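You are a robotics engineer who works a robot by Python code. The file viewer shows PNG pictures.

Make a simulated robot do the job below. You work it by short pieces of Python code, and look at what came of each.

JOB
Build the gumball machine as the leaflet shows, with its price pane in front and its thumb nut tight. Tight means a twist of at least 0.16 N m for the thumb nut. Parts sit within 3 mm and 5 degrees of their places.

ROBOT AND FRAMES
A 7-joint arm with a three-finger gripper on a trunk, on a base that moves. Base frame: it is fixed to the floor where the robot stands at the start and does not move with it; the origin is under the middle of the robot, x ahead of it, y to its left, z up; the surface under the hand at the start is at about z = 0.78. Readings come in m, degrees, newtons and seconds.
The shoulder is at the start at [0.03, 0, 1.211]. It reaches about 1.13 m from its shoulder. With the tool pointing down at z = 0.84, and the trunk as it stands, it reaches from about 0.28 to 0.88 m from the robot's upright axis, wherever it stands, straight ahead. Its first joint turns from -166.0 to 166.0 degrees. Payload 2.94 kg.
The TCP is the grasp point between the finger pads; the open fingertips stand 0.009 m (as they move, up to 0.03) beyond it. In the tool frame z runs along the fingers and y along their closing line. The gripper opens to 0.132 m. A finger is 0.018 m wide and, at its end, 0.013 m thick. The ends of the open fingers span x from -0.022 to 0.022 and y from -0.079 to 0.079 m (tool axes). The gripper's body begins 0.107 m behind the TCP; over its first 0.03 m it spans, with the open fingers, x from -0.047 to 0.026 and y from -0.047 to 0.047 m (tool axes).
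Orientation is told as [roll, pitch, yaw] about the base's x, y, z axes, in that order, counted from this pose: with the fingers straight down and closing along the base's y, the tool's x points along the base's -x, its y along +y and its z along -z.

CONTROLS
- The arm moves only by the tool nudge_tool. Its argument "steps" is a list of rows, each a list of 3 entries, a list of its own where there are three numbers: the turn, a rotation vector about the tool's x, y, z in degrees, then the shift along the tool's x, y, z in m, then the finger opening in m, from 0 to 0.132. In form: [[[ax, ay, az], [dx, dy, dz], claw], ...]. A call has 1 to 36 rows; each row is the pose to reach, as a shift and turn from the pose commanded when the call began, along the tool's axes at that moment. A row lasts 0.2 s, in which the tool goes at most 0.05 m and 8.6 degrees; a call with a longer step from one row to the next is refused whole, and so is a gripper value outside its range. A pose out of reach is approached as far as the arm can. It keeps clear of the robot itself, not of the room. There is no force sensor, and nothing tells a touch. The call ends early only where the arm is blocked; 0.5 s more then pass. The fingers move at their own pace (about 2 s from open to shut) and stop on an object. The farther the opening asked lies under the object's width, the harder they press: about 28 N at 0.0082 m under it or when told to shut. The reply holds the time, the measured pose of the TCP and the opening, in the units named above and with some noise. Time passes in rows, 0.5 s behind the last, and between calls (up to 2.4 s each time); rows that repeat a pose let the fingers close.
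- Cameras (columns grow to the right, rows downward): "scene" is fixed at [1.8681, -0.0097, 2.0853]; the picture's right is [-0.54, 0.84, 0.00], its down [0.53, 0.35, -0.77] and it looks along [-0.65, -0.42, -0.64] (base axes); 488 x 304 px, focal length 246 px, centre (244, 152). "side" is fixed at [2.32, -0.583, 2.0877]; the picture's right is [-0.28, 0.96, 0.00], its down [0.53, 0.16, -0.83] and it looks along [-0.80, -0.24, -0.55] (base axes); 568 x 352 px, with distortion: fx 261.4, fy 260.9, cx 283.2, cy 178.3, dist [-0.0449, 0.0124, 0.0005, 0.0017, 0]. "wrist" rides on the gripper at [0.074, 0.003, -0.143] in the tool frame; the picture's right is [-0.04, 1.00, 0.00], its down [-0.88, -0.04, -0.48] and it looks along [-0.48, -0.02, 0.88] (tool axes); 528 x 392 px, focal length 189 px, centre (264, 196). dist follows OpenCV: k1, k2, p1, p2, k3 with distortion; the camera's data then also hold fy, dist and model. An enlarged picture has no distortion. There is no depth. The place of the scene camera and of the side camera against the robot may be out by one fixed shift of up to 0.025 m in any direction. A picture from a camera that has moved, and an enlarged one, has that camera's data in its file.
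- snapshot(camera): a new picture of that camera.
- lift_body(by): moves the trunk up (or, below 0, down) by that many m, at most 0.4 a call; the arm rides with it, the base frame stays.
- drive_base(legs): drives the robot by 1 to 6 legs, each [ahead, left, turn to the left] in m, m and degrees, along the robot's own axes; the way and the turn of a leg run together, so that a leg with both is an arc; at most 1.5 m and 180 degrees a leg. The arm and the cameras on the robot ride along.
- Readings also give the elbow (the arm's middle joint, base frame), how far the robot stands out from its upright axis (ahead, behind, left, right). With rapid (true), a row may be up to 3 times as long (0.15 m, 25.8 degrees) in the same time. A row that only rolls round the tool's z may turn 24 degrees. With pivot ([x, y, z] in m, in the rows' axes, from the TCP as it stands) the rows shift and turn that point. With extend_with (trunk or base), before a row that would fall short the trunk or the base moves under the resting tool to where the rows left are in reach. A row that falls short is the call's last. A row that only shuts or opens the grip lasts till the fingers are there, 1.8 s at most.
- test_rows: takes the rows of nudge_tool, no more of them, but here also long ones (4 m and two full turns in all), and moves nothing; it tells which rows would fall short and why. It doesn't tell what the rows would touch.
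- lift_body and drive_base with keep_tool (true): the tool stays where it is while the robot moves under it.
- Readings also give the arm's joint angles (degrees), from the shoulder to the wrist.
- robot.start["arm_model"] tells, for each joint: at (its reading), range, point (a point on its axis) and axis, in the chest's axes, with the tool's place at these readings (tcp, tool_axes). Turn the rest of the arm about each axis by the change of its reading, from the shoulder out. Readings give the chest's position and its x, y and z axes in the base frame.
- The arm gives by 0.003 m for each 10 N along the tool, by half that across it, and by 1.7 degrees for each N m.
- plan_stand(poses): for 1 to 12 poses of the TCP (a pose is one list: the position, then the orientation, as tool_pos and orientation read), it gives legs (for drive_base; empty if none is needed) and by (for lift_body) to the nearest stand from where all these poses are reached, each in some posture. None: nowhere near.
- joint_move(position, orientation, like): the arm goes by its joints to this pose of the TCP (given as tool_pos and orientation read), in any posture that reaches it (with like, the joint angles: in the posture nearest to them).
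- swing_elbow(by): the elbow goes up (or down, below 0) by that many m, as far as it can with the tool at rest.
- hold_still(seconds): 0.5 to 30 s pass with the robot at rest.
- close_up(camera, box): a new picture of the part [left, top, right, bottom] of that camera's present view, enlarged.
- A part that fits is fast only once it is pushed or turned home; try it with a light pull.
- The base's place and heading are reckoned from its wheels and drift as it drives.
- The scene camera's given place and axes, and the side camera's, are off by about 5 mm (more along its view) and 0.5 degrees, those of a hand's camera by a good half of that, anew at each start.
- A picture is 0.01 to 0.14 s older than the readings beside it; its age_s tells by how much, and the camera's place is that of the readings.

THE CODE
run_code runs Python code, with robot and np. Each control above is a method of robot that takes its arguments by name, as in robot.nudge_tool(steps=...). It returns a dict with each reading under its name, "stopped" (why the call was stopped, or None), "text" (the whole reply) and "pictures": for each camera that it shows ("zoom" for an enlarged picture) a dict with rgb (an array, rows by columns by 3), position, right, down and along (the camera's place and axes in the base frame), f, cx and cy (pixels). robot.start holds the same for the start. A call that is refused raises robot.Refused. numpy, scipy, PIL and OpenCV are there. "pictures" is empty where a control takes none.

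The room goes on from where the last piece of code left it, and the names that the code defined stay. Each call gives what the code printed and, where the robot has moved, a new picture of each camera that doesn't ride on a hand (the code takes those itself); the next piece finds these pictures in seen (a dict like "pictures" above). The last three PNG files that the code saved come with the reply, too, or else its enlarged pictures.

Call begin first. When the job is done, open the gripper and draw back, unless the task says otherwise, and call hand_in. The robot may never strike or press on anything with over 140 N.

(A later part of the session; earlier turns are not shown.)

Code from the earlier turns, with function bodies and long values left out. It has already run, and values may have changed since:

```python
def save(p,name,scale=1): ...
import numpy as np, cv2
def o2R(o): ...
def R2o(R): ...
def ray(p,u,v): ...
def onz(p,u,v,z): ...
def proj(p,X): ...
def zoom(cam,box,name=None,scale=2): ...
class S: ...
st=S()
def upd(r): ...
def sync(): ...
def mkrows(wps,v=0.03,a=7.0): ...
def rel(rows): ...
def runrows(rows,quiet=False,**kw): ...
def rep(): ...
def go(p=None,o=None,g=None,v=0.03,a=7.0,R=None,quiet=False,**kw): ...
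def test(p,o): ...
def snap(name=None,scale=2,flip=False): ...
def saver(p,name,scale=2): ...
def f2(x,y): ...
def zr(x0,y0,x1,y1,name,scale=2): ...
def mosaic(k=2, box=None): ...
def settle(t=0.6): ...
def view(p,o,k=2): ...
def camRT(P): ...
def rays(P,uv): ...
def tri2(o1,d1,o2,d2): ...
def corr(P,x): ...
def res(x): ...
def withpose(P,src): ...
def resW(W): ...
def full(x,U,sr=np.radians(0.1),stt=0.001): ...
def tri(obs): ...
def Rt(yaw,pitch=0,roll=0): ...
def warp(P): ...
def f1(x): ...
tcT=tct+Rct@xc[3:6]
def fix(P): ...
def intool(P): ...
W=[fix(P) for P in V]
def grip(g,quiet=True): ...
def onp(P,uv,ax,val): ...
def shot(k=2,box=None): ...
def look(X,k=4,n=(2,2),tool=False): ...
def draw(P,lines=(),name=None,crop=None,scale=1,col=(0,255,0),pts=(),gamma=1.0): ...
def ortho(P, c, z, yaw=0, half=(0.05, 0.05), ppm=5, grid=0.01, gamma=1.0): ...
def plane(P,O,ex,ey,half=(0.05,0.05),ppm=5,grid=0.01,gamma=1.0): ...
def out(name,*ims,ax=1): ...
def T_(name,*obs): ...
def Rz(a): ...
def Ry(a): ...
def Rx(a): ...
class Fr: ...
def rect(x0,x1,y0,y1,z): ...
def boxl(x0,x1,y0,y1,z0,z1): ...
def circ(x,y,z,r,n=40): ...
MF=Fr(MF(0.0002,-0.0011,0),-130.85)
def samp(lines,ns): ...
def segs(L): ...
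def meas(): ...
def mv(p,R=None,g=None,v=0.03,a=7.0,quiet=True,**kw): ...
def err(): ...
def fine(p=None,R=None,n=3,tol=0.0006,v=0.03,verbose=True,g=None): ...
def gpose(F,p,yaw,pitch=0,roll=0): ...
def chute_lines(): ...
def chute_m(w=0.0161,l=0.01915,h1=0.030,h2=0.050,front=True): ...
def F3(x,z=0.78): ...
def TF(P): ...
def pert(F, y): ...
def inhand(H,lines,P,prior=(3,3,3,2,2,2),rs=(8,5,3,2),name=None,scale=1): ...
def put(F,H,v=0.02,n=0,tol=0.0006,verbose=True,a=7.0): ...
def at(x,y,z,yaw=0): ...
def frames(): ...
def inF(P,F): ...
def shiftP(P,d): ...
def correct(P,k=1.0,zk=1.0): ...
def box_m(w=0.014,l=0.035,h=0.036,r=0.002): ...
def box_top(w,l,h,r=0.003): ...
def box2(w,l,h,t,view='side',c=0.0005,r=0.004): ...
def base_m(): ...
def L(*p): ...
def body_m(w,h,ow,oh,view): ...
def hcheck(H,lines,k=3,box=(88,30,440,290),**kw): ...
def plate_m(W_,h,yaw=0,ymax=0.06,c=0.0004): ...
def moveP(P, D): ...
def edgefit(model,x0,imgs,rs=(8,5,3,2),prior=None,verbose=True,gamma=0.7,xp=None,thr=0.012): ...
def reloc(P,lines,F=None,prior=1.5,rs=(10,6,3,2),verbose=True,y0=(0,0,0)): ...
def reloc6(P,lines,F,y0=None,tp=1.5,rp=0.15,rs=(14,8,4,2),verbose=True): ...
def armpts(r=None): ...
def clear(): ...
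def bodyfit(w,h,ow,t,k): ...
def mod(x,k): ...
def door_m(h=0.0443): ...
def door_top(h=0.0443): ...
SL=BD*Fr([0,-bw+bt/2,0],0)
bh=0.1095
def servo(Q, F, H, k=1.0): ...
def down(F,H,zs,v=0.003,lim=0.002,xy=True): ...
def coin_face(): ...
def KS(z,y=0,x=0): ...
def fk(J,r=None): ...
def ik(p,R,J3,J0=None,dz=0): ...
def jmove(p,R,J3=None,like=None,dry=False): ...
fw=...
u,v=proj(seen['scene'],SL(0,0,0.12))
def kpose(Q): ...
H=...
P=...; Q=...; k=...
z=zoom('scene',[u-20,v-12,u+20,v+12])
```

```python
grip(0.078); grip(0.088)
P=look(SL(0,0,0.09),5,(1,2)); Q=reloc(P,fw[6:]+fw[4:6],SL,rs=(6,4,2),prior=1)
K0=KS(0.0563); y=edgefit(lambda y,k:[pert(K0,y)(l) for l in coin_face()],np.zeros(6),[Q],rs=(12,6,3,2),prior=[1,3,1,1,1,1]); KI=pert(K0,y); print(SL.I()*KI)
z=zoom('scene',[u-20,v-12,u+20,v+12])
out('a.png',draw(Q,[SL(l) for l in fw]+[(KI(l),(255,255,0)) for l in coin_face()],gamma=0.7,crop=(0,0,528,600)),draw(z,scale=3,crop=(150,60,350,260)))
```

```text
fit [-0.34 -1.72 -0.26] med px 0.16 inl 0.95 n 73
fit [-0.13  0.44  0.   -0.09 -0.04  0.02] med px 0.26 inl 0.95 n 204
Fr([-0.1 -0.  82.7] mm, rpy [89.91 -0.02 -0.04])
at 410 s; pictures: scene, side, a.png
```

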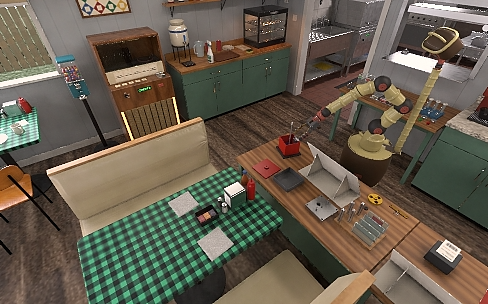

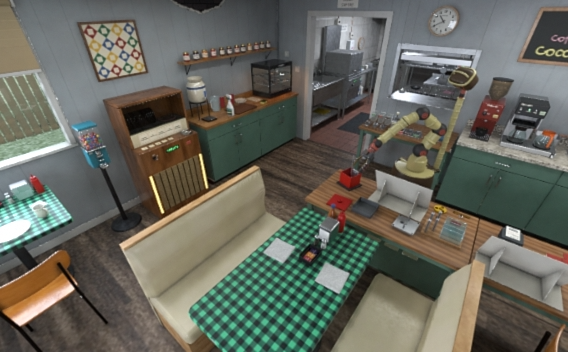

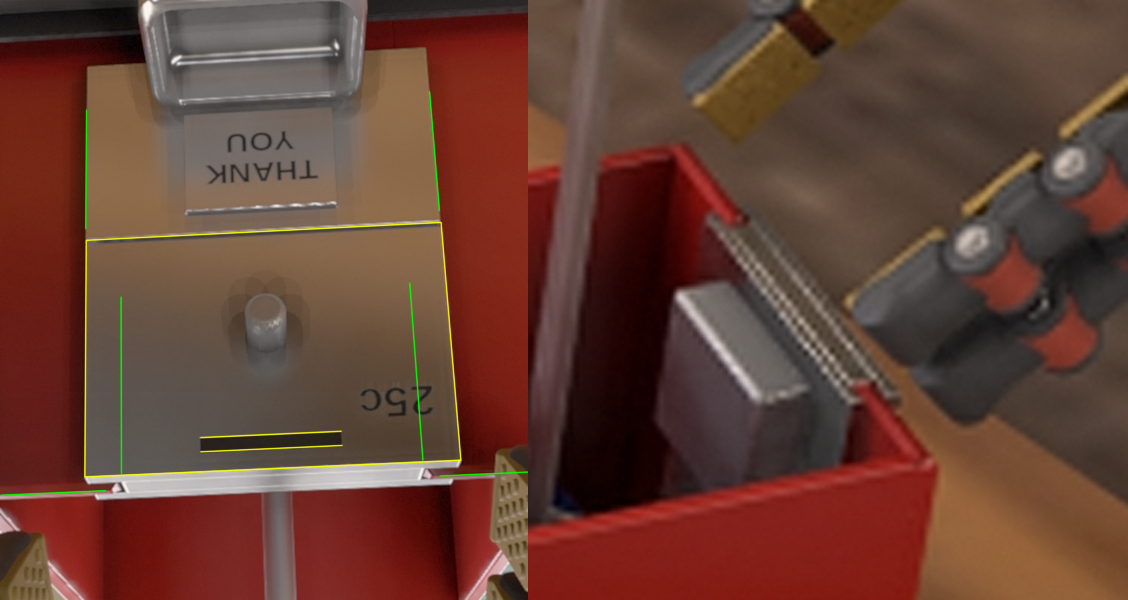

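```python
hp=tri([(W[1],(490,287)),(W[2],(366,219)),(W[3],(613,183)),(W[7],(365,121))]); print(hp)
np_=tri([(W[1],(309,285)),(W[2],(180,219)),(W[7],(476,310)),(W[9],(708,131))]); print(np_)
mv(st.tp+[0,0,0.05],v=0.012)
mv(MF(0,-0.14,0.25),MF.R@o2R([0,-10,90]),v=0.012,a=3.5); rep()
r=robot.lift_body(by=0.12,keep_tool=True); upd(r)
st.off[:]=0; st.roff[:]=0
mv([0.29,-0.25,1.0],[0,0,-25],v=0.03); rep(); clear()
mv([0.40,0.01,0.98],[0,0,-25],v=0.03); rep(); clear()
mv([0.42,0.015,0.90],v=0.02); settle(); clear()
H1=look(hp[0],6,(1,1)); draw(H1,name='a.png',scale=2); snap('b.png',1)
```

```text
(array([0.425 , 0.0243, 0.8008]), [0.9, 1.1, 0.9, 1.0])
(array([ 0.3268, -0.1802,  0.791 ]), [0.6, 0.9, 0.9, 1.1])
t 414 pos [ 0.2322 -0.472   1.0292] ori [ -0.1 -10.  -40.8] w 0.0876 err mm [ 0.2 -0.  -0. ] deg [0.  0.1 0. ] J [69.3, -2.0, 18.6, 104.9, 6.0, 49.7, -31.9]
t 419 pos [ 0.2883 -0.249   1.0015] ori [  0.    0.  -24.9] w 0.0876 err mm [-1.7  1.   1.5] deg [ 0.  -0.   0.1] J [44.1, -6.9, 27.0, 125.5, 0.1, 34.2, -19.2]
arm axis clearance: rod 0.345 leaflet 0.278 elbow [ 0.094 -0.059  1.588] wrist [ 0.286 -0.246  1.271] chest z 1.1692
t 422 pos [0.4004 0.0087 0.9797] ori [  0.   -0.1 -24.9] w 0.0876 err mm [ 0.4 -1.3 -0.3] deg [-0.  -0.1  0.1] J [-1.2, -4.5, 29.0, 123.6, 0.1, 31.6, 26.1]
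arm axis clearance: rod 0.587 leaflet 0.271 elbow [0.144 0.007 1.58 ] wrist [0.397 0.012 1.251] chest z 1.1699
arm axis clearance: rod 0.588 leaflet 0.228 elbow [0.23  0.013 1.539] wrist [0.417 0.019 1.169] chest z 1.1726
at 424 s; pictures: scene, side, a.png, b.png
```

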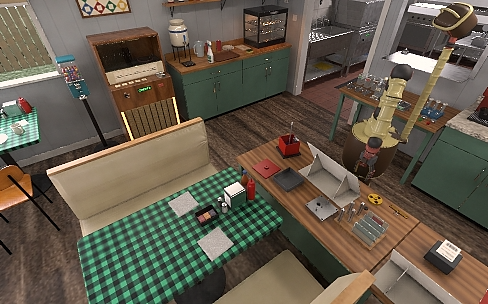

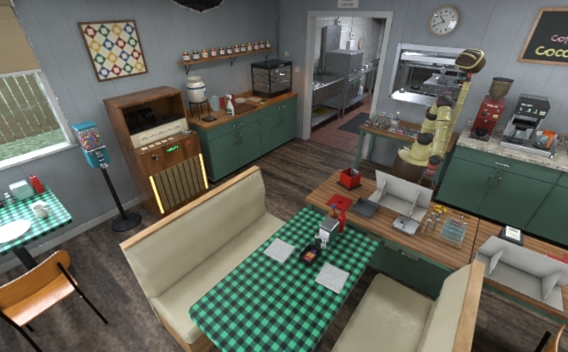

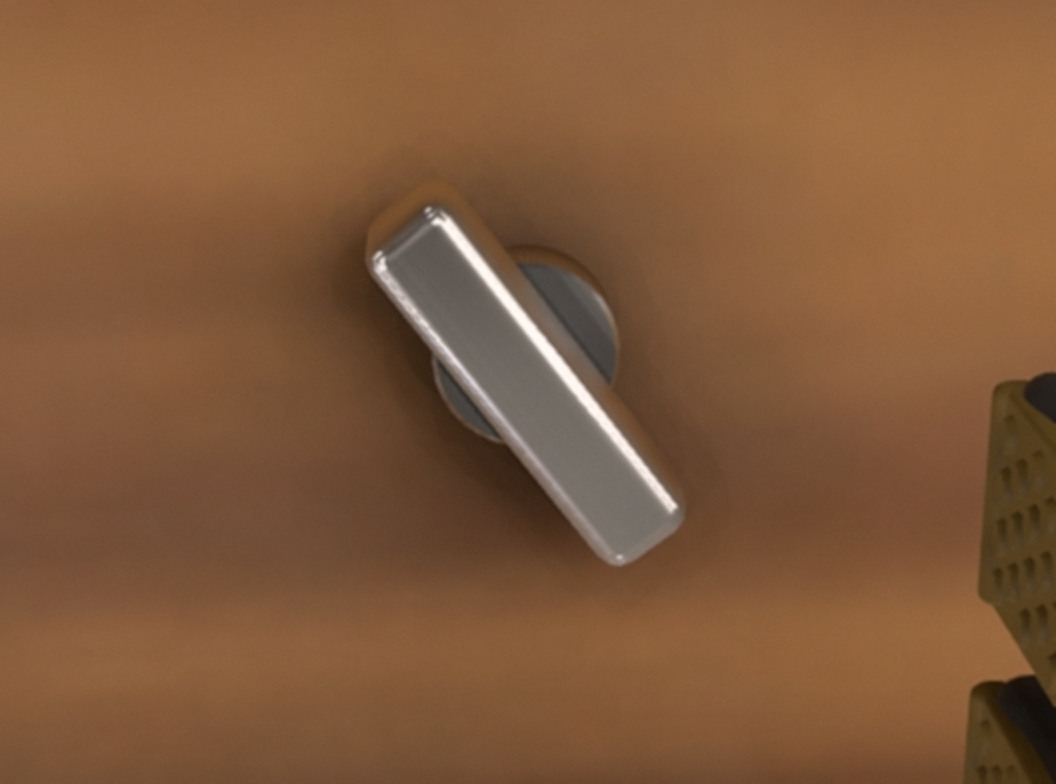

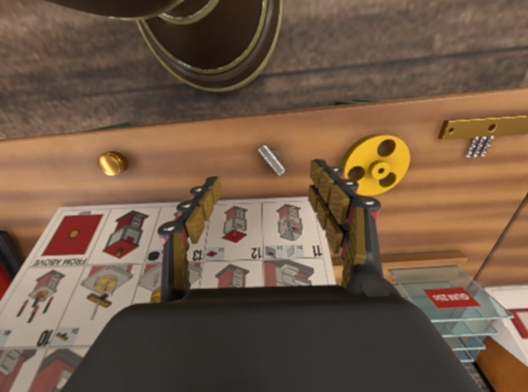

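```python
mv([0.41,0.10,0.90],[0,0,-80],v=0.02,g=0.07); mv([0.41,0.11,0.865],v=0.015); settle(); rep()
H2_=look(hp[0],6,(1,1)); draw(H2_,name='a.png',scale=2)
```

```text
t 429 pos [0.4086 0.1103 0.8648] ori [  0.    0.1 -80. ] w 0.0694 err mm [-1.4  0.3 -0.2] deg [0.1 0.  0. ] J [-16.1, 9.4, 37.3, 116.1, 0.2, 17.1, 95.9]
at 429 s; pictures: scene, side, a.png
```

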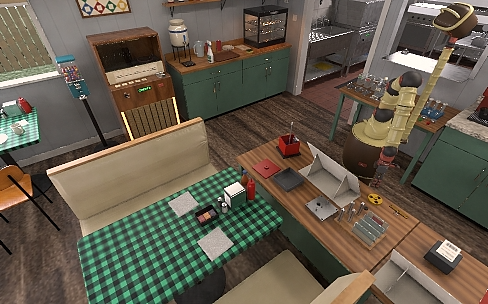

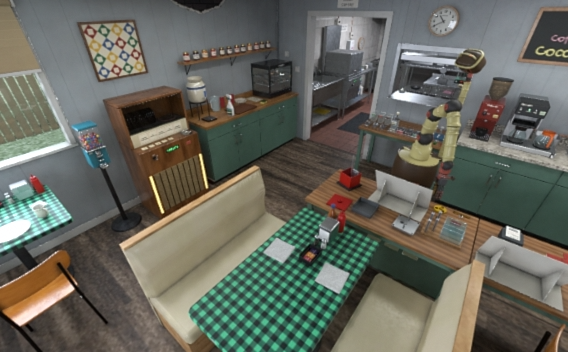

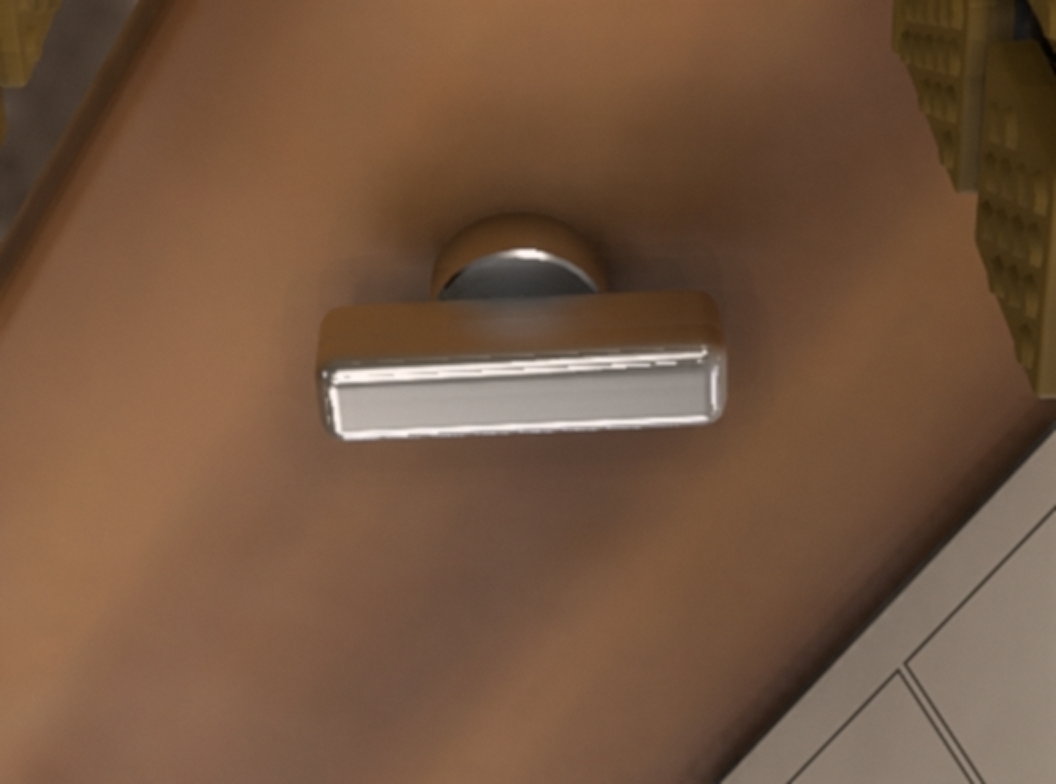

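```python
def sil(a,b,rho,cam,hint):
    a=np.array(a,float);b=np.array(b,float); n=np.cross(b-a,(a+b)/2-cam); n/=np.linalg.norm(n); n*=np.sign(n@np.array(hint,float)); return np.array([a+rho*n,b+rho*n])
def arc(z,r,a0,a1,n=14,x=0,y=0): t=np.radians(np.linspace(a0,a1,n)); return np.c_[x+r*np.cos(t),y+r*np.sin(t),z+0*t]
def handle_m(F,cam,d,rho=0.002):
    l,w,h2,h1,r=d; c=F.inv(cam); s=np.sign(c[1]); li,wi=l-rho,w-rho; zt,zb=h2-rho,h1+rho
    o=[sil([-li,-s*wi,zt],[li,-s*wi,zt],rho,c,[0,-s,0.5]),sil([-li,s*wi,zb],[-r,s*wi,zb],rho,c,[0,s,-.5]),sil([li,s*wi,zb],[r,s*wi,zb],rho,c,[0,s,-.5])]
    for e in (-1,1):
        z=zb if c[0]*e>l else zt
        o.append(sil([e*li,-wi,z],[e*li,wi,z],rho,c,[e,0,0]))
    az=np.degrees(np.arctan2(c[1],c[0]))
    if abs(c[1])>0.03:
        mid=90*s if abs(c[0])<0.03 else az
        o.append(arc(0.0003,r-.0003,mid-50,mid+50)); o.append(arc(h1-0.0003,r-.0003,90*s-40,90*s+40))
    return [F(x) for x in o]
a=onz(H1,405/2,235/2,0.803);b=onz(H1,650/2,540/2,0.803); c=(a+b)/2; yaw=np.degrees(np.arctan2(*(b-a)[[1,0]])); print(c,yaw,np.linalg.norm(a-b))
print(tri([(H1,(527/2,387/2)),(H2_,(522/2,398/2))]))
mod=lambda x,k:handle_m(F3(x[:3]),[H1,H2_][k]['position'],x[3:8]/1000)
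x=edgefit(mod,[c[0]*1000,c[1]*1000,yaw,25,6,24,12,11.5],[H1,H2_],rs=(8,5,3,2),prior=[2,2,2,2,1,3,3,1])
out('a.png',draw(H1,mod(x,0),crop=(150,70,380,300),scale=2.4),draw(H2_,mod(x,1),crop=(140,70,380,300),scale=2.4))
```

```text
[0.4247 0.0246 0.803 ] 11.340689549463525 0.045040484578594116
(array([0.4245, 0.0242, 0.8022]), [1.8, 1.7])
fit [424.82  24.35  10.89  24.     5.89  22.79   9.36  11.59] med px 0.23 inl 0.93 n 162
at 429 s; pictures: a.png
```

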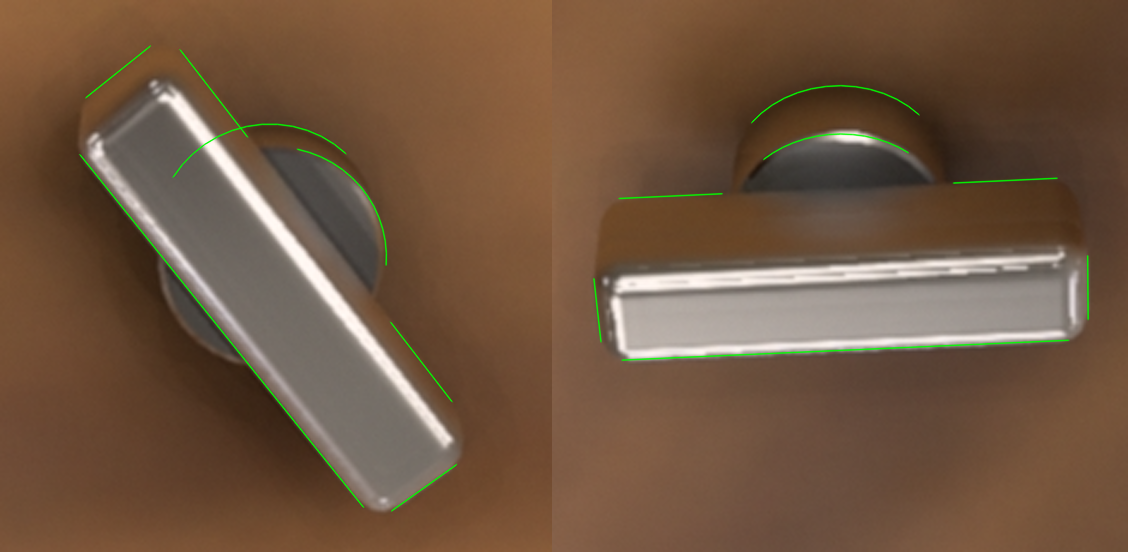

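```python
HF=F3(x[:3]); hd=x[3:8]/1000
def hgrasp(HF,lean=30,ztip=0.013):
    a=np.radians(lean); tip=np.array([0,-(0.0172-ztip)*np.tan(a),ztip]); tcp=tip+0.0298*np.array([0,np.sin(a),np.cos(a)])
    return gpose(HF,tcp,90,lean)
gp,gR=hgrasp(HF); print(R2o(gR),test(gp,R2o(gR)),ik(gp,gR,35,J0=[20,20,35,100,-60,40,-60]))
Hh=Fr(gp,gR).I()*HF
def HS(d): return KI*Fr([0,-0.0026,0.006+d],0)
for d in (0.03,0.0):
    Tt=HS(d)*Hh.I(); print(R2o(Tt.R),Tt.p,test(Tt.p,R2o(Tt.R)))
    for dz in (0,-0.1,-0.2):
        for J3 in (30,60): print(d,dz,ik(Tt.p,Tt.R,J3,J0=[78,-10,50,110,110,35,-135],dz=dz))
print(st.r['chest position'])
```

```text
[  0.      30.     100.8933] would fall short: row 1 (row 1: joint 3, 7 at its end (1 is at the shoulder); short by 0.058 m and 120.0 degrees; another posture of the arm reaches the last pose; with extend_with the robot looks for a place from which the rows are in reach) (array([-24.2,  24.2,  35. , 113.3, -65.1,  32.3, -13.5]), 0.0)
[ -0.0336 -59.9079 -40.9235] [ 0.2359 -0.4749  0.8887] would fall short: row 1 (row 1: joint 3, 7 at its end (1 is at the shoulder); short by 0.217 m and 25.0 degrees; another posture of the arm reaches the last pose; with extend_with the robot looks for a place from which the rows are in reach)
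0.03 0 (array([  85. ,   31.1,   30. ,  125.1,  138.1,   64.4, -184.5]), 0.0)
0.03 0 (array([  85. ,    9.9,   60. ,  106.8,  134.5,   57.5, -177. ]), 0.0)
0.03 -0.1 (array([  85. ,   13.2,   30. ,  129.5,  132.4,   54.7, -173.5]), 0.0)
0.03 -0.1 (array([  85. ,   -9.1,   60. ,  111.6,  126.2,   48.3, -163.4]), 0.0)
0.03 -0.2 (array([  85. ,   -4.2,   30. ,  129.5,  120.4,   44.4, -155.2]), 0.0)
0.03 -0.2 (array([  85. ,  -26.4,   60. ,  111.6,  110.2,   40. , -141.5]), 0.0)
[ -0.0336 -59.9079 -40.9235] [ 0.2586 -0.4946  0.8887] would fall short: row 1 (row 1: joint 3, 7 at its end (1 is at the shoulder); short by 0.221 m and 25.0 degrees; another posture of the arm reaches the last pose; with extend_with the robot looks for a place from which the rows are in reach)
0.0 0 (array([  81.5,   31.2,   30. ,  122.1,  140.4,   62.3, -182.1]), 0.0)
0.0 0 (array([  81.5,   10.7,   60. ,  103.4,  136.8,   55.5, -175.1]), 0.0)
0.0 -0.1 (array([  81.6,   14.2,   30. ,  126.2,  134.8,   52.8, -171.9]), 0.0)
0.0 -0.1 (array([  81.6,   -7.3,   60. ,  108. ,  128.7,   46.3, -162.4]), 0.0)
0.0 -0.2 (array([  81.6,   -2.1,   30. ,  126.2,  123.2,   42.5, -154.8]), 0.0)
0.0 -0.2 (array([  81.6,  -23.5,   60. ,  108. ,  113.1,   37.9, -141.6]), 0.0)
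[0.0043, 0.0018, 1.1725]
at 429 s; pictures: scene, side
```

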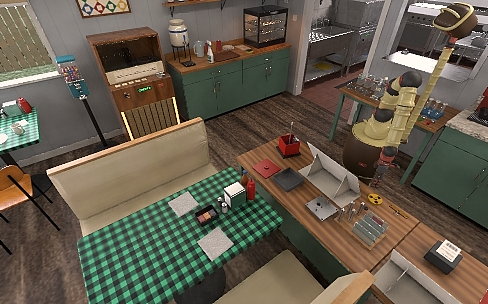

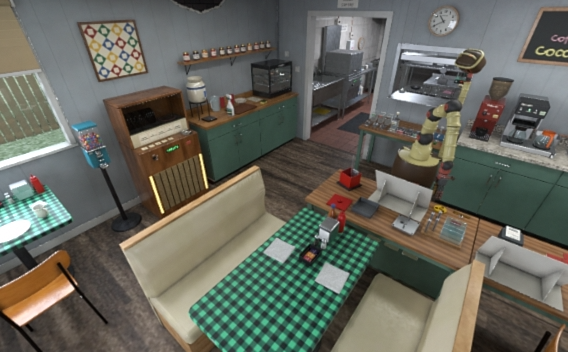

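```python
mv([0.41,0.09,0.95],v=0.02); mv(st.tp,[0,0,10],g=0.066); mv([0.415,0.06,0.93],[0,0,100.9]); rep()
fine(gp+[0,0,0.035],gR,v=0.012,n=1); rep(); clear()
P=look(HF(0,0,0.015),6,(1,1))
def hfit(F,P,prior,rs=(8,4,2),cam=None):
    y=edgefit(lambda y,k:handle_m(pert(F,y),P['position'],hd),np.zeros(6),[P],rs=rs,prior=prior); return pert(F,y)
HF2=hfit(HF,P,[2,2,0.5,.1,.1,1]); print(HF2)
a1=draw(P,handle_m(HF2,P['position'],hd))
out('a.png',a1)
```

```text
t 436 pos [0.4153 0.0607 0.9301] ori [  0.2   0.  101. ] w 0.0657 err mm [0.3 0.7 0.1] deg [-0.   0.2  0.1] J [-8.8, 1.7, 33.8, 119.0, 0.1, 25.5, -92.4]
  e [ 0.1  0.8 -0.9] [-0.02 -0.05 -0.04]
  e [-0.5 -0.4  0.9] [ 0.03 -0.04 -0.05]
t 440 pos [0.4215 0.0366 0.8545] ori [ -0.1  30.  100.8] w 0.0657 err mm [-0.8  0.8 -0.2] deg [-0.  -0.1 -0.1] J [-24.5, 7.9, 51.7, 104.4, -54.3, 36.7, -26.2]
arm axis clearance: rod 0.653 leaflet 0.288 elbow [0.255 0.108 1.474] wrist [0.394 0.17  1.088] chest z 1.1747
fit [ 0.11  0.98  0.04 -0.   -0.   -0.65] med px 0.69 inl 0.54 n 65
Fr([424.7  25.3 780. ] mm, rpy [-0.   -0.   10.24])
at 440 s; pictures: scene, side, a.png
```

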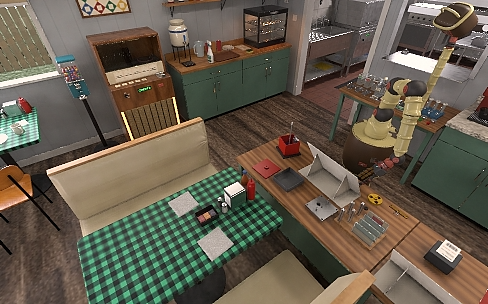

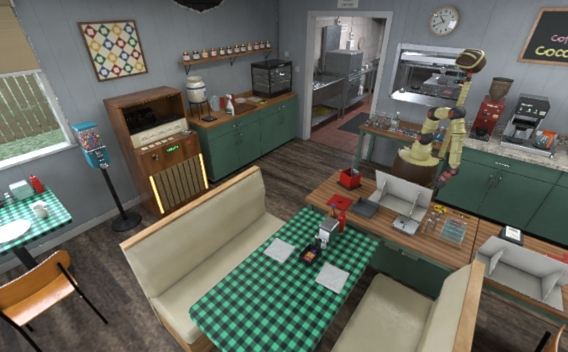

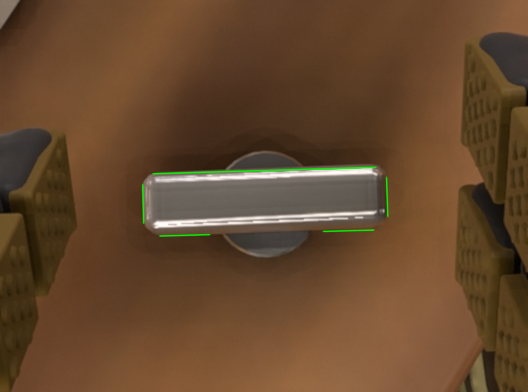

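```python
def handle_t(F,cam,d=None,rho=0.002):
    l,w,h2,h1,r=hd; c=F.inv(cam); li,wi=l-rho,w-rho; zt,zb=h2-rho,h1+rho; o=[]
    for s in (-1,1):
        z=zb if c[1]*s>w else zt
        o+=[sil([e*li,s*wi,z],[e*r,s*wi,z],rho,c,[0,s,0]) for e in (-1,1)]
        o.append(arc(0.0003 if c[1]*s>r else h1-.0003,r-.0002,90*s-45,90*s+45,20))
    for e in (-1,1): o.append(sil([e*li,-wi,zt],[e*li,wi,zt],rho,c,[e,0,0]))
    return [F(x) for x in o]
def hfit(F,P,prior,rs=(8,4,2)):
    y=edgefit(lambda y,k:handle_t(pert(F,y),P['position']),np.zeros(6),[P],rs=rs,prior=prior); return pert(F,y)
HF2=hfit(HF,P,[2,2,0.5,.1,.1,1]); gp,gR=hgrasp(HF2)
servo(P,HF2,H,0.7); mv(gp+[0,0,0.005],gR,v=0.006); fine(gp,gR,v=0.003,n=1,tol=0.0008)
P0=look(HF(0,0,0.015),6,(1,1)); HF3=hfit(HF2,P0,[2,2,0.5,.1,.1,1]); H0=TF(P0).I()*HF3; print(H0,'wanted',Hh)
grip(0.035,False)
mv(st.tp+[0,0,0.04],v=0.008)
P1=look(H0(0,0,0.015),6,(1,1),tool=True); H=hfit(H0,intool(P1),[1,1,0.7,5,1,1]); print(H)
out('a.png',draw(intool(P0),handle_t(H0,tcT)),draw(intool(P1),handle_t(H,tcT)))
```

```text
fit [ 0.11  0.97  0.02  0.01  0.   -0.5 ] med px 0.52 inl 0.62 n 80
  e [-0.6 -2.1  0.1] [-0.12  0.11 -0.12]
  e [-0.3  0.6  0.5] [-0.16  0.09  0.02]
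fit [-0.2  -0.66  0.1   0.01 -0.   -0.18] med px 0.60 inl 0.58 n 89
Fr([-7.8 -0.  40.9] mm, rpy [-149.85    0.    -89.76]) wanted Fr([-8.6  0.  39.8] mm, rpy [-150.    0.  -90.])
t 445 pos [0.4232 0.0384 0.8186] ori [  0.1  30.2 100.9] w 0.0478 err mm [-0.2 -0.7 -0.4] deg [-0.3  0.1  0.3] J [-24.8, 11.8, 54.6, 100.5, -57.1, 35.3, -22.3]
fit [ 0.13 -0.65 -0.24 -3.88  0.1   0.59] med px 0.36 inl 0.64 n 89
Fr([-7.3 -0.2 41.4] mm, rpy [-153.73    0.19  -90.33])
at 447 s; pictures: scene, side, a.png
```

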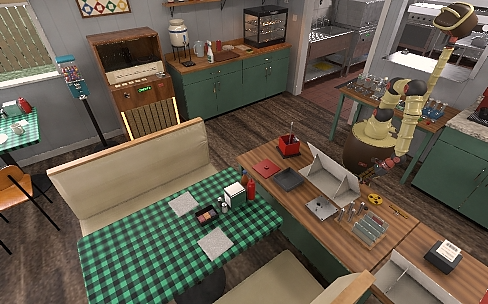

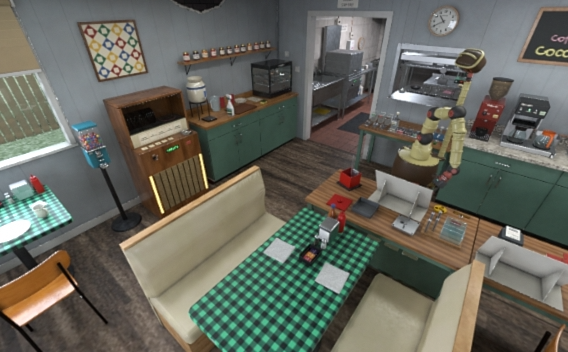

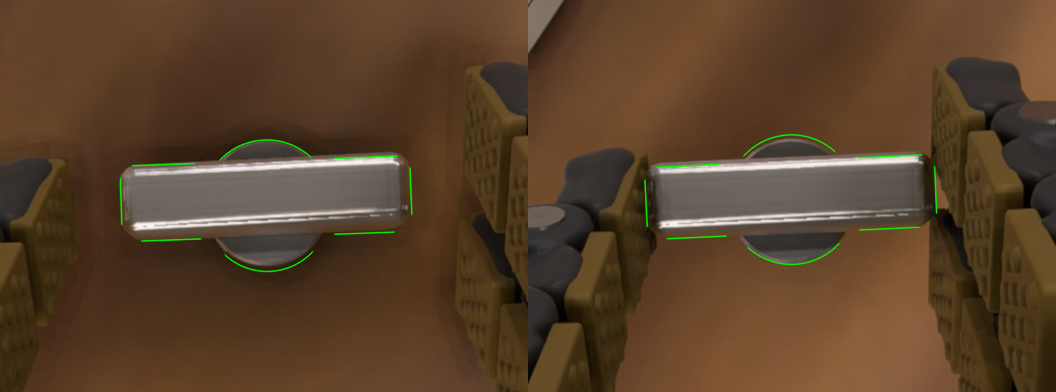

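```python
ims=[plane(intool(P_),H0(0,0,0.0094),-H0.R[:,0]*-1,-H0.R[:,1],(0.016,0.016),18,0.002,gamma=0.7) for P_ in (P0,P1)]
out('a.png',*ims)
print(H0.inv(tcT))
```

```text
[-0.0019  0.0222  0.2079]
at 447 s; pictures: a.png
```

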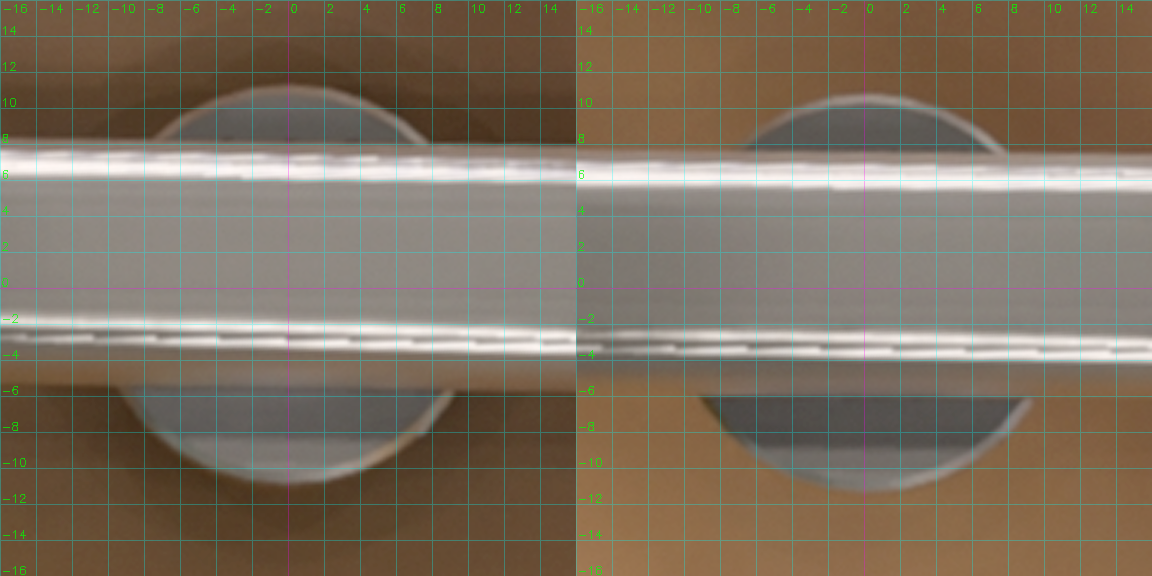

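```python
hd=np.array([0.0239,0.0059,0.0228,0.0094,0.0111])
H=Fr(H0(0.0001,0.0003,0),H0.R@Rz(0.45)); print(H)
mv([0.40,0.04,0.98],[0,0,100.9],v=0.02,a=4); mv([0.36,-0.08,1.0],[0,0,20],v=0.03); mv([0.28,-0.30,1.02],[0,0,-41],v=0.03); mv(MF(0,-0.145,0.20),v=0.03)
r=robot.lift_body(by=-0.14,keep_tool=True); upd(r); rep(); print(r['chest position'])
mv(MF(0,-0.14,0.13),MF.R@o2R([0,-30,90]),v=0.01,a=3.5); rep()
st.off[:]=0; st.roff[:]=0
put(HS(0.03),H,v=0.008,a=3); rep(); clear()
```

```text
Fr([-8.  -0.1 40.7] mm, rpy [-149.85    0.23  -90.15])
t 460 pos [ 0.2289 -0.4678  0.9784] ori [  0.2   0.  -40.9] w 0.0475 err mm [-0.5 -1.3 -1.8] deg [ 0.  -0.1 -0.1] J [67.2, 3.6, 20.2, 100.9, 0.3, 55.3, -26.5]
[0.0013, -0.0017, 1.0382]
t 463 pos [ 0.232  -0.4699  0.9105] ori [ -0.  -30.  -40.6] w 0.0475 err mm [-1.2 -0.1  0.3] deg [-0.1  0.   0.1] J [75.4, -11.7, 40.5, 111.6, 50.6, 21.6, -79.5]
STOPPED time: 465.3
tool_pos: [0.2335, -0.4725, 0.9005]
orientation: [0.1, -41.6, -40.6]
width: 0.0475
joint angles: [79.3, -27.3, 66.9, 102.1, 82.3, 24.8, -112.3]
elbow: [0.0416, -0.0707, 1.403]
joints allow a turn about the tool's z of: [320.0, -10.0]
trunk travel left (down, up): [-0.12, 0.42]
robot x, y, heading: [-0.0026, 0.0026, 0.2]
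stands out: [0.284, 0.27, 0.27, 0.516]
chest position: [0.0009, -0.001, 1.0557]
chest axes: [[1.0, 0.0, -0.0012], [0.0, 1.0, 0.0015], [0.0012, -0.0015, 1.0]]
stopped in row 6: the arm was blocked (arm near the robot's body); the commanded pose is now the measured one
t 465 pos [ 0.2335 -0.4725  0.9005] ori [  0.1 -41.6 -40.6] w 0.0475 err mm [0. 0. 0.] deg [0. 0. 0.] J [79.3, -27.3, 66.9, 102.1, 82.3, 24.8, -112.3]
arm axis clearance: rod 0.274 leaflet 0.347 elbow [ 0.042 -0.069  1.401] wrist [ 0.096 -0.353  1.103] chest z 1.0557
at 465 s; pictures: scene, side
```

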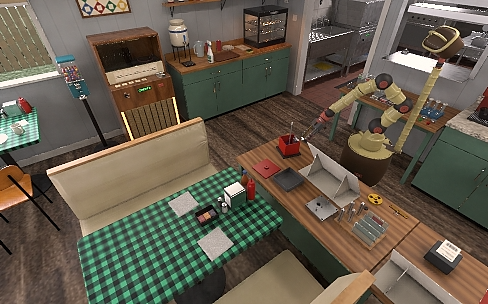

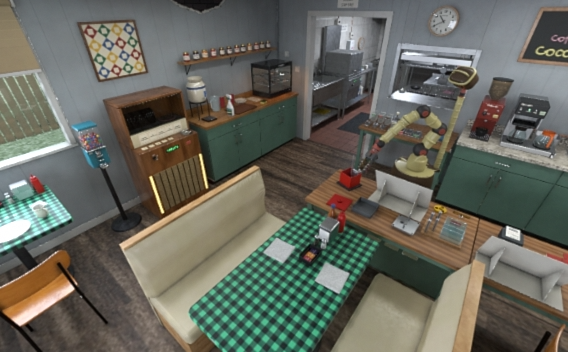

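```python
mv(MF(0,-0.15,0.17),MF.R@o2R([0,-15,90]),v=0.01,a=3.5); rep()
for d,zz in ((0.04,0.08),(0.03,0),(0.0,0)):
    Tt=HS(d)*H.I(); p=Tt.p+[0,0,zz]
    for dz in (0.1,0.17,0.25):
        print(d,zz,dz,[ik(p,Tt.R,J3,J0=[85,20,40,120,-45,-60,0],dz=dz)[0].tolist() for J3 in (20,50)])
print(st.r['chest position'])
```

```text
t 468 pos [ 0.2239 -0.4634  0.9504] ori [ -0.1 -14.9 -40.8] w 0.0475 err mm [-0.9  1.4  0.4] deg [-0.   0.1  0. ] J [71.3, 0.1, 20.5, 114.5, 14.1, 32.5, -41.5]
0.04 0.08 0.1 [[85.8, 19.5, 20.0, 136.5, -46.9, -57.0, 3.6], [85.8, -1.8, 50.0, 119.1, -51.7, -51.3, 11.8]]
0.04 0.08 0.17 [[85.8, 32.3, 20.0, 133.8, -42.9, -64.2, -4.6], [85.8, 11.6, 50.0, 116.2, -46.1, -58.2, 2.1]]
0.04 0.08 0.25 [[85.8, 46.1, 20.0, 128.5, -40.5, -70.4, -10.6], [85.8, 26.4, 50.0, 110.4, -42.7, -64.6, -5.0]]
0.03 0 0.1 [[84.6, 34.1, 20.0, 132.3, -41.6, -64.4, -4.6], [84.6, 13.7, 50.0, 114.5, -44.6, -58.5, 1.7]]
0.03 0 0.17 [[84.6, 45.9, 20.0, 127.5, -39.7, -69.8, -9.6], [84.6, 26.3, 50.0, 109.4, -41.8, -64.0, -4.2]]
0.03 0 0.25 [[84.6, 58.2, 20.0, 120.2, -38.6, -73.7, -12.9], [84.6, 39.8, 50.0, 101.6, -40.2, -68.2, -8.2]]
0.0 0 0.1 [[81.2, 34.1, 20.0, 129.2, -39.3, -62.3, -2.2], [81.2, 14.3, 50.0, 111.2, -42.3, -56.4, 3.8]]
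0.0 0 0.17 [[81.2, 45.5, 20.0, 124.6, -37.3, -67.6, -6.8], [81.2, 26.5, 50.0, 106.3, -39.5, -61.8, -1.7]]
0.0 0 0.25 [[81.2, 57.6, 20.0, 117.5, -36.2, -71.6, -10.0], [81.2, 39.6, 50.0, 98.6, -37.8, -66.1, -5.6]]
[0.0013, -0.0014, 1.0557]
at 467 s; pictures: scene, side
```

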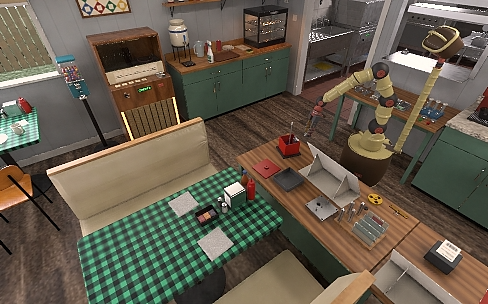

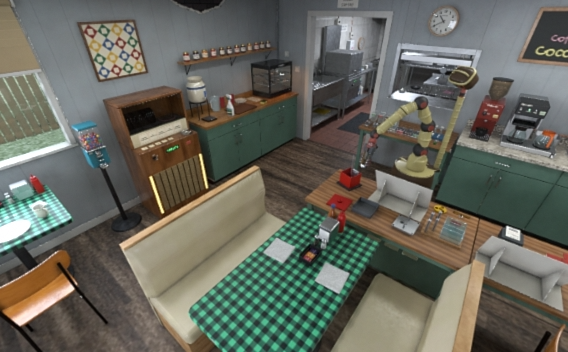

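```python
mv(MF(0,-0.16,0.24),MF.R@o2R([0,-5,90]),v=0.015,a=3.5)
r=robot.lift_body(by=0.16,keep_tool=True); upd(r); rep(); print(r['chest position'])
Tt=HS(0.045)*H.I(); p=Tt.p+[0,0,0.10]
Jl=ik(p,Tt.R,40,J0=[85,20,40,120,-45,-60,0])[0]
path=jmove(p,Tt.R,like=Jl,dry=True)
```

```text
t 472 pos [ 0.216  -0.4568  1.0192] ori [  0.   -5.  -40.9] w 0.0475 err mm [-1.2  1.5 -0.8] deg [-0.  0. -0.] J [69.2, 11.2, 20.9, 112.8, 4.8, 30.6, -32.3]
[0.0028, -0.0033, 1.2159]
like [ 86.7  13.1  40.  124.5 -47.1 -58.1   2.3]
[[-0.001  0.046  0.076  0.084  0.072  0.042 -0.   ]
 [-0.163 -0.164 -0.161 -0.155 -0.149 -0.146 -0.151]
 [ 0.243  0.215  0.197  0.187  0.184  0.191  0.21 ]]
at 472 s; pictures: scene, side
```

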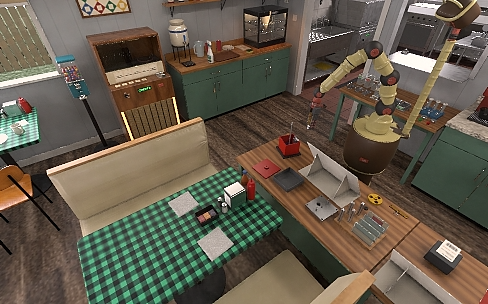

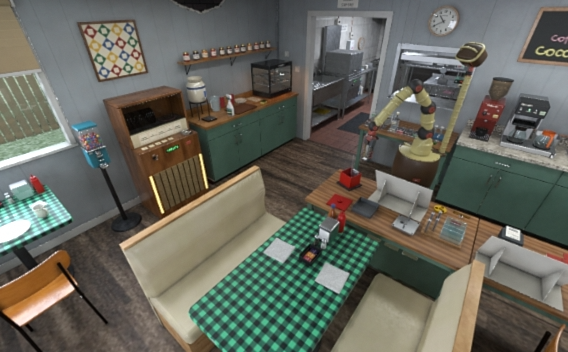

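```python
jmove(p,Tt.R,like=Jl)
if st.r['joint angles'][5]<0:
    st.off[:]=0; st.roff[:]=0
    put(HS(0.035),H,v=0.012,n=1); rep()
    P=look(KI(0,0,0.006),6,(2,2))
    cl=coin_face()[1:]; Q=reloc(P,cl+[L(-.0369,-.026,.006,-.02,-.026,.006),L(.0369,-.026,.006,.02,-.026,.006)],KI,rs=(10,5,2)); print(KI.I()*TF(Q)*H)
    draw(Q,[KI(l) for l in coin_face()]+[(l,(255,255,0)) for l in handle_t(TF(Q)*H,Q['position'])]+[(KI(circ(0,-.0026,.014,.004)),(255,0,0))],'a.png',crop=(150,100,900,700))
```

```text
like [ 86.7  13.1  40.  124.5 -47.1 -58.1   2.3]
[[-0.001  0.046  0.076  0.084  0.072  0.042 -0.   ]
 [-0.163 -0.164 -0.161 -0.155 -0.149 -0.146 -0.151]
 [ 0.243  0.215  0.197  0.187  0.184  0.191  0.21 ]]
Traceback (most recent call last):
  File "code87", line 2, in <module>
    jmove(p,Tt.R,like=Jl)
    ~~~~~^^^^^^^^^^^^^^^^
  File "code72", line 6, in jmove
    r=robot.joint_move(position=[float(x) for x in p],orientation=[float(x) for x in R2o(R)],like=[float(x) for x in Jl]); upd(r)
Refused: it found no way there; nothing moved
at 472 s; pictures: scene, side
```

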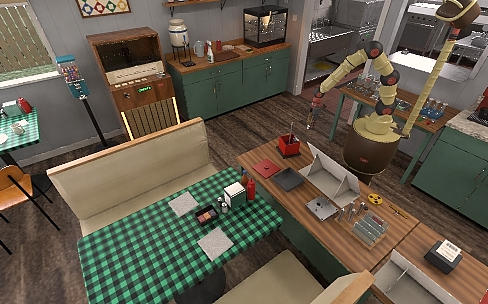

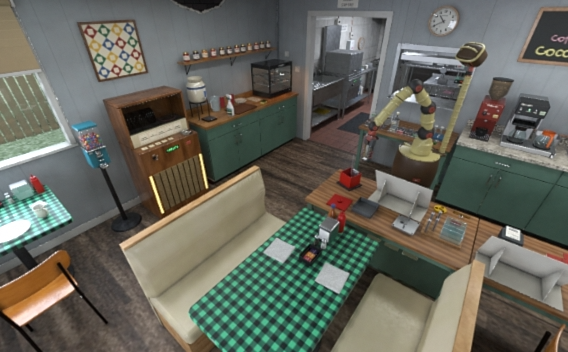

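```python
pA=MF(0.12,-0.11,0.22)
Tt=HS(0.04)*H.I()
wps=[(pA,o2R([0,-5,-74]),st.g),(pA,o2R([0,-55,-74]),st.g),(Tt.p+MF.R@[0.03,0,0.08],Tt.R,st.g),(Tt.p,Tt.R,st.g),((HS(0)*H.I()).p,Tt.R,st.g)]
print(robot.test_rows(steps=rel(wps))['text'])
for pp,R_,_ in wps[:3]: print(ik(pp,R_,35,J0=[75,20,35,110,0,-10,0]))
for pp,R_,_ in wps[2:]: print(robot.plan_stand(poses=[[float(x) for x in list(pp)+list(R2o(R_))]])['text'])
```

```text
would fall short: row 2, 3, 4, 5 (row 2: the arm would meet the robot's body; short by 0.0 m and 14.0 degrees; another posture of the arm reaches the last pose; with extend_with the robot looks for a place from which the rows are in reach)
(array([76. , 16.2, 35. , 85.6,  0.3, 38.2, -2.2]), 0.0)
(array([ 77. ,  14.2,  35. , 118.5,  -3.7, -42.8,   1. ]), 0.0)
(array([ 89.6,  20.9,  35. , 122.8, -49.5, -58.9,   1.4]), 0.0)
legs: []
by: 0.0
legs: []
by: 0.0
legs: []
by: 0.0
at 472 s; pictures: scene, side
```

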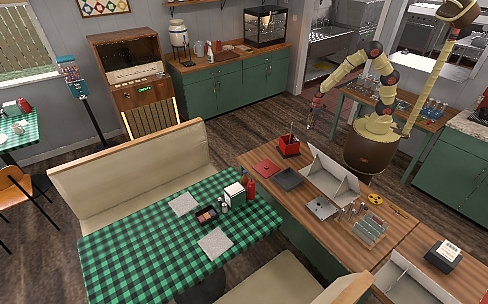

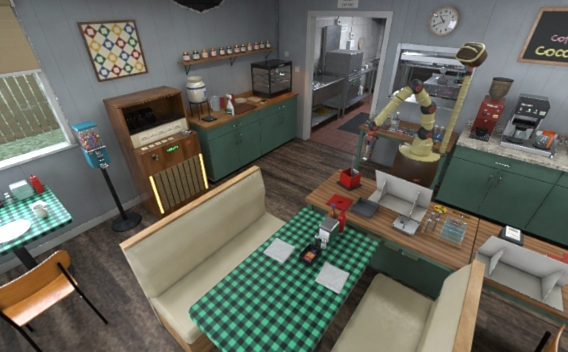

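```python
mv([0.10,-0.56,1.03],[0,-5,-70],v=0.025); mv([0.03,-0.62,1.02],[0,-5,-80],v=0.025); rep()
for p,o in [([0.05,-0.62,1.0],[0,-60,-70]),([0.05,-0.62,1.0],[0,-55,-88]),([0.05,-0.65,0.98],[0,-70,-88])]:
    Jl=ik(np.array(p),o2R(o),35,J0=[85,20,40,120,-20,-50,0])[0]
    try:
        jmove(np.array(p),o2R(o),like=Jl); break
    except robot.Refused as e: print('refused',e)
```

```text
t 476 pos [ 0.0297 -0.6178  1.021 ] ori [  0.   -5.2 -80.2] w 0.0475 err mm [-0.3  2.2  1. ] deg [-0.2 -0.  -0.2] J [90.6, 24.7, 16.9, 94.6, 1.5, 38.6, -11.6]
like [ 98.3  18.3  35.  114.2 -32.8 -49.3   7.7]
[[ 0.243  0.274  0.294  0.3    0.291  0.268  0.232]
 [-0.201 -0.21  -0.212 -0.208 -0.199 -0.189 -0.18 ]
 [ 0.242  0.218  0.203  0.196  0.196  0.204  0.22 ]]
refused it found no way there; nothing moved
like [ 88.1  15.   35.  115.6  -0.1 -40.7  -0.1]
[[ 0.243  0.25   0.254  0.255  0.251  0.244  0.232]
 [-0.201 -0.192 -0.184 -0.179 -0.176 -0.177 -0.181]
 [ 0.242  0.221  0.206  0.2    0.2    0.207  0.22 ]]
refused it found no way there; nothing moved
like [ 88.2  27.6  35.  112.7  -0.2 -65.4  -0. ]
[[ 0.243  0.262  0.275  0.282  0.281  0.271  0.254]
 [-0.201 -0.182 -0.167 -0.157 -0.152 -0.153 -0.161]
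 [ 0.242  0.205  0.181  0.169  0.169  0.18   0.2  ]]
refused it found no way there; nothing moved
at 476 s; pictures: scene, side
```

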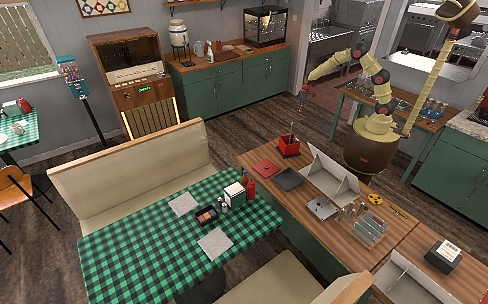

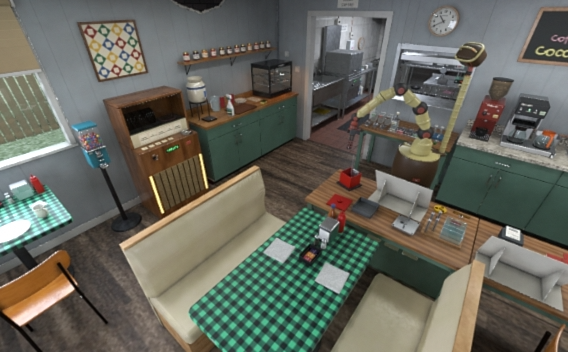

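```python
r=robot.lift_body(by=0.13,keep_tool=True); upd(r); rep(); print(r['chest position'])
for p,o in [([0.05,-0.62,1.0],[0,-60,-70]),([0.05,-0.62,0.97],[0,-70,-88]),([0.05,-0.60,0.95],[0,-60,-60])]:
    Jl=ik(np.array(p),o2R(o),50,J0=[85,20,40,120,-20,-50,0])[0]
    try:
        jmove(np.array(p),o2R(o),like=Jl); break
    except robot.Refused as e: print('refused',e)
```

```text
t 478 pos [ 0.0287 -0.6193  1.0199] ori [  0.1  -5.  -80.1] w 0.0475 err mm [-1.3  0.7 -0.1] deg [ 0.  -0.1 -0.1] J [90.5, 35.7, 19.5, 93.1, 2.1, 26.4, -12.2]
[-0.0001, -0.0067, 1.3438]
like [ 98.2  28.7  50.   97.7 -29.2 -56.9   1.9]
[[ 0.245  0.272  0.288  0.292  0.283  0.263  0.232]
 [-0.199 -0.205 -0.205 -0.201 -0.193 -0.186 -0.181]
 [ 0.242  0.219  0.203  0.196  0.196  0.204  0.22 ]]
refused it found no way there; nothing moved
like [ 88.   39.6  50.   96.4   0.1 -76.1  -0.1]
[[ 0.245  0.261  0.271  0.273  0.268  0.254  0.232]
 [-0.199 -0.183 -0.172 -0.165 -0.164 -0.169 -0.181]
 [ 0.242  0.203  0.177  0.163  0.161  0.171  0.19 ]]
refused it found no way there; nothing moved
like [103.4  36.5  50.   92.7 -43.7 -59.4   0.6]
[[ 0.245  0.282  0.303  0.306  0.291  0.26   0.216]
 [-0.199 -0.212 -0.217 -0.214 -0.207 -0.199 -0.194]
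 [ 0.242  0.209  0.184  0.167  0.158  0.158  0.169]]
refused it found no way there; nothing moved
at 478 s; pictures: scene, side
```

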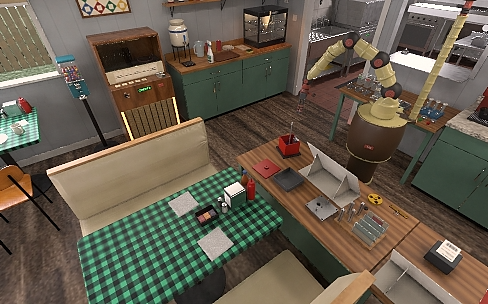

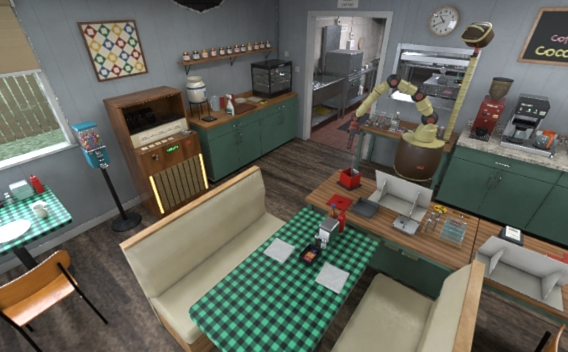

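```python
r=robot.lift_body(by=-0.20,keep_tool=True); upd(r)
mv([0.12,-0.52,1.0],[0,-10,-60],v=0.025); mv(MF(0,-0.15,0.15),MF.R@o2R([0,-15,90]),v=0.02); rep()
def tpath():
    T1=HS(0.022)*H.I(); T0=HS(-0.002)*H.I()
    rows=mkrows([(T1.p,T1.R,st.g),(T0.p,T0.R,st.g)],v=0.02,a=5)
    print(st.r['chest position'][2],len(rows),robot.test_rows(steps=rel(rows))['text'])
tpath()
for i in range(2):
    r=robot.lift_body(by=-0.035,keep_tool=True); upd(r); tpath()
```

```text
t 485 pos [ 0.226  -0.4637  0.9299] ori [ -0.3 -15.  -40.8] w 0.0475 err mm [ 1.2  1.1 -0.1] deg [-0.2  0.2 -0. ] J [71.1, 6.7, 29.9, 112.9, 23.6, 18.5, -51.8]
1.1487 11 every row is in reach
1.1161 11 every row is in reach
1.0834 11 every row is in reach
at 488 s; pictures: scene, side
```

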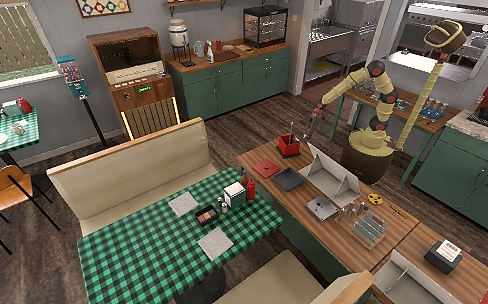

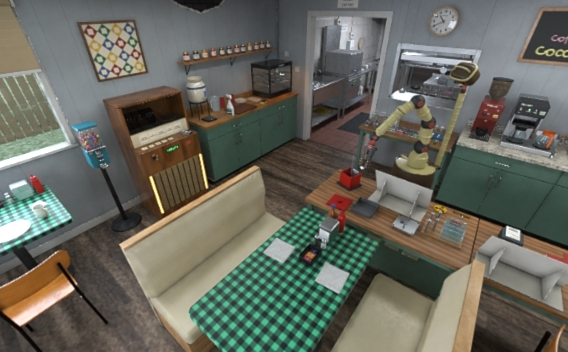

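```python
r=robot.lift_body(by=0.06,keep_tool=True); upd(r); tpath()
mv(MF(0,-0.135,0.13),MF.R@o2R([0,-35,90]),v=0.01,a=2.5); rep()
st.off[:]=0; st.roff[:]=0
if put(HS(0.028),H,v=0.008,a=2.5):
    put(HS(0.028),H,v=0.008,n=1); rep()
    P=look(KI(0,0,0.006),6,(2,2))
    cl=coin_face()[1:]+[L(-.0369,-.026,.006,-.02,-.026,.006),L(.0369,-.026,.006,.02,-.026,.006)]; Q=reloc(P,cl,KI,rs=(10,5,2)); print(KI.I()*TF(Q)*H)
    draw(Q,[KI(l) for l in coin_face()]+[(l,(255,255,0)) for l in handle_t(TF(Q)*H,Q['position'])]+[(KI(circ(0,-.0026,.014,.004)),(255,0,0))],'a.png',crop=(150,100,900,700))
```

```text
1.1394 11 every row is in reach
t 492 pos [ 0.2361 -0.4726  0.9096] ori [ -0.1 -34.9 -40.9] w 0.0475 err mm [-0.   2.  -0.4] deg [ 0.   0.1 -0.1] J [76.3, -23.8, 76.4, 92.8, 76.5, 19.8, -105.9]
STOPPED time: 494.2
tool_pos: [0.2373, -0.4734, 0.9052]
orientation: [0.6, -40.3, -41.3]
width: 0.0475
joint angles: [78.3, -27.1, 87.9, 87.3, 94.8, 23.5, -125.2]
elbow: [0.0535, -0.11, 1.4396]
joints allow a turn about the tool's z of: [340.0, -10.0]
trunk travel left (down, up): [-0.232, 0.308]
robot x, y, heading: [-0.0026, 0.0026, 0.2]
stands out: [0.289, 0.27, 0.27, 0.518]
chest position: [0.0019, -0.0028, 1.1664]
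chest axes: [[1.0, 0.0, -0.0014], [0.0, 1.0, 0.002], [0.0014, -0.002, 1.0]]
stopped in row 4: the arm was blocked (arm near the robot's body); the commanded pose is now the measured one
at 494 s; pictures: scene, side
```

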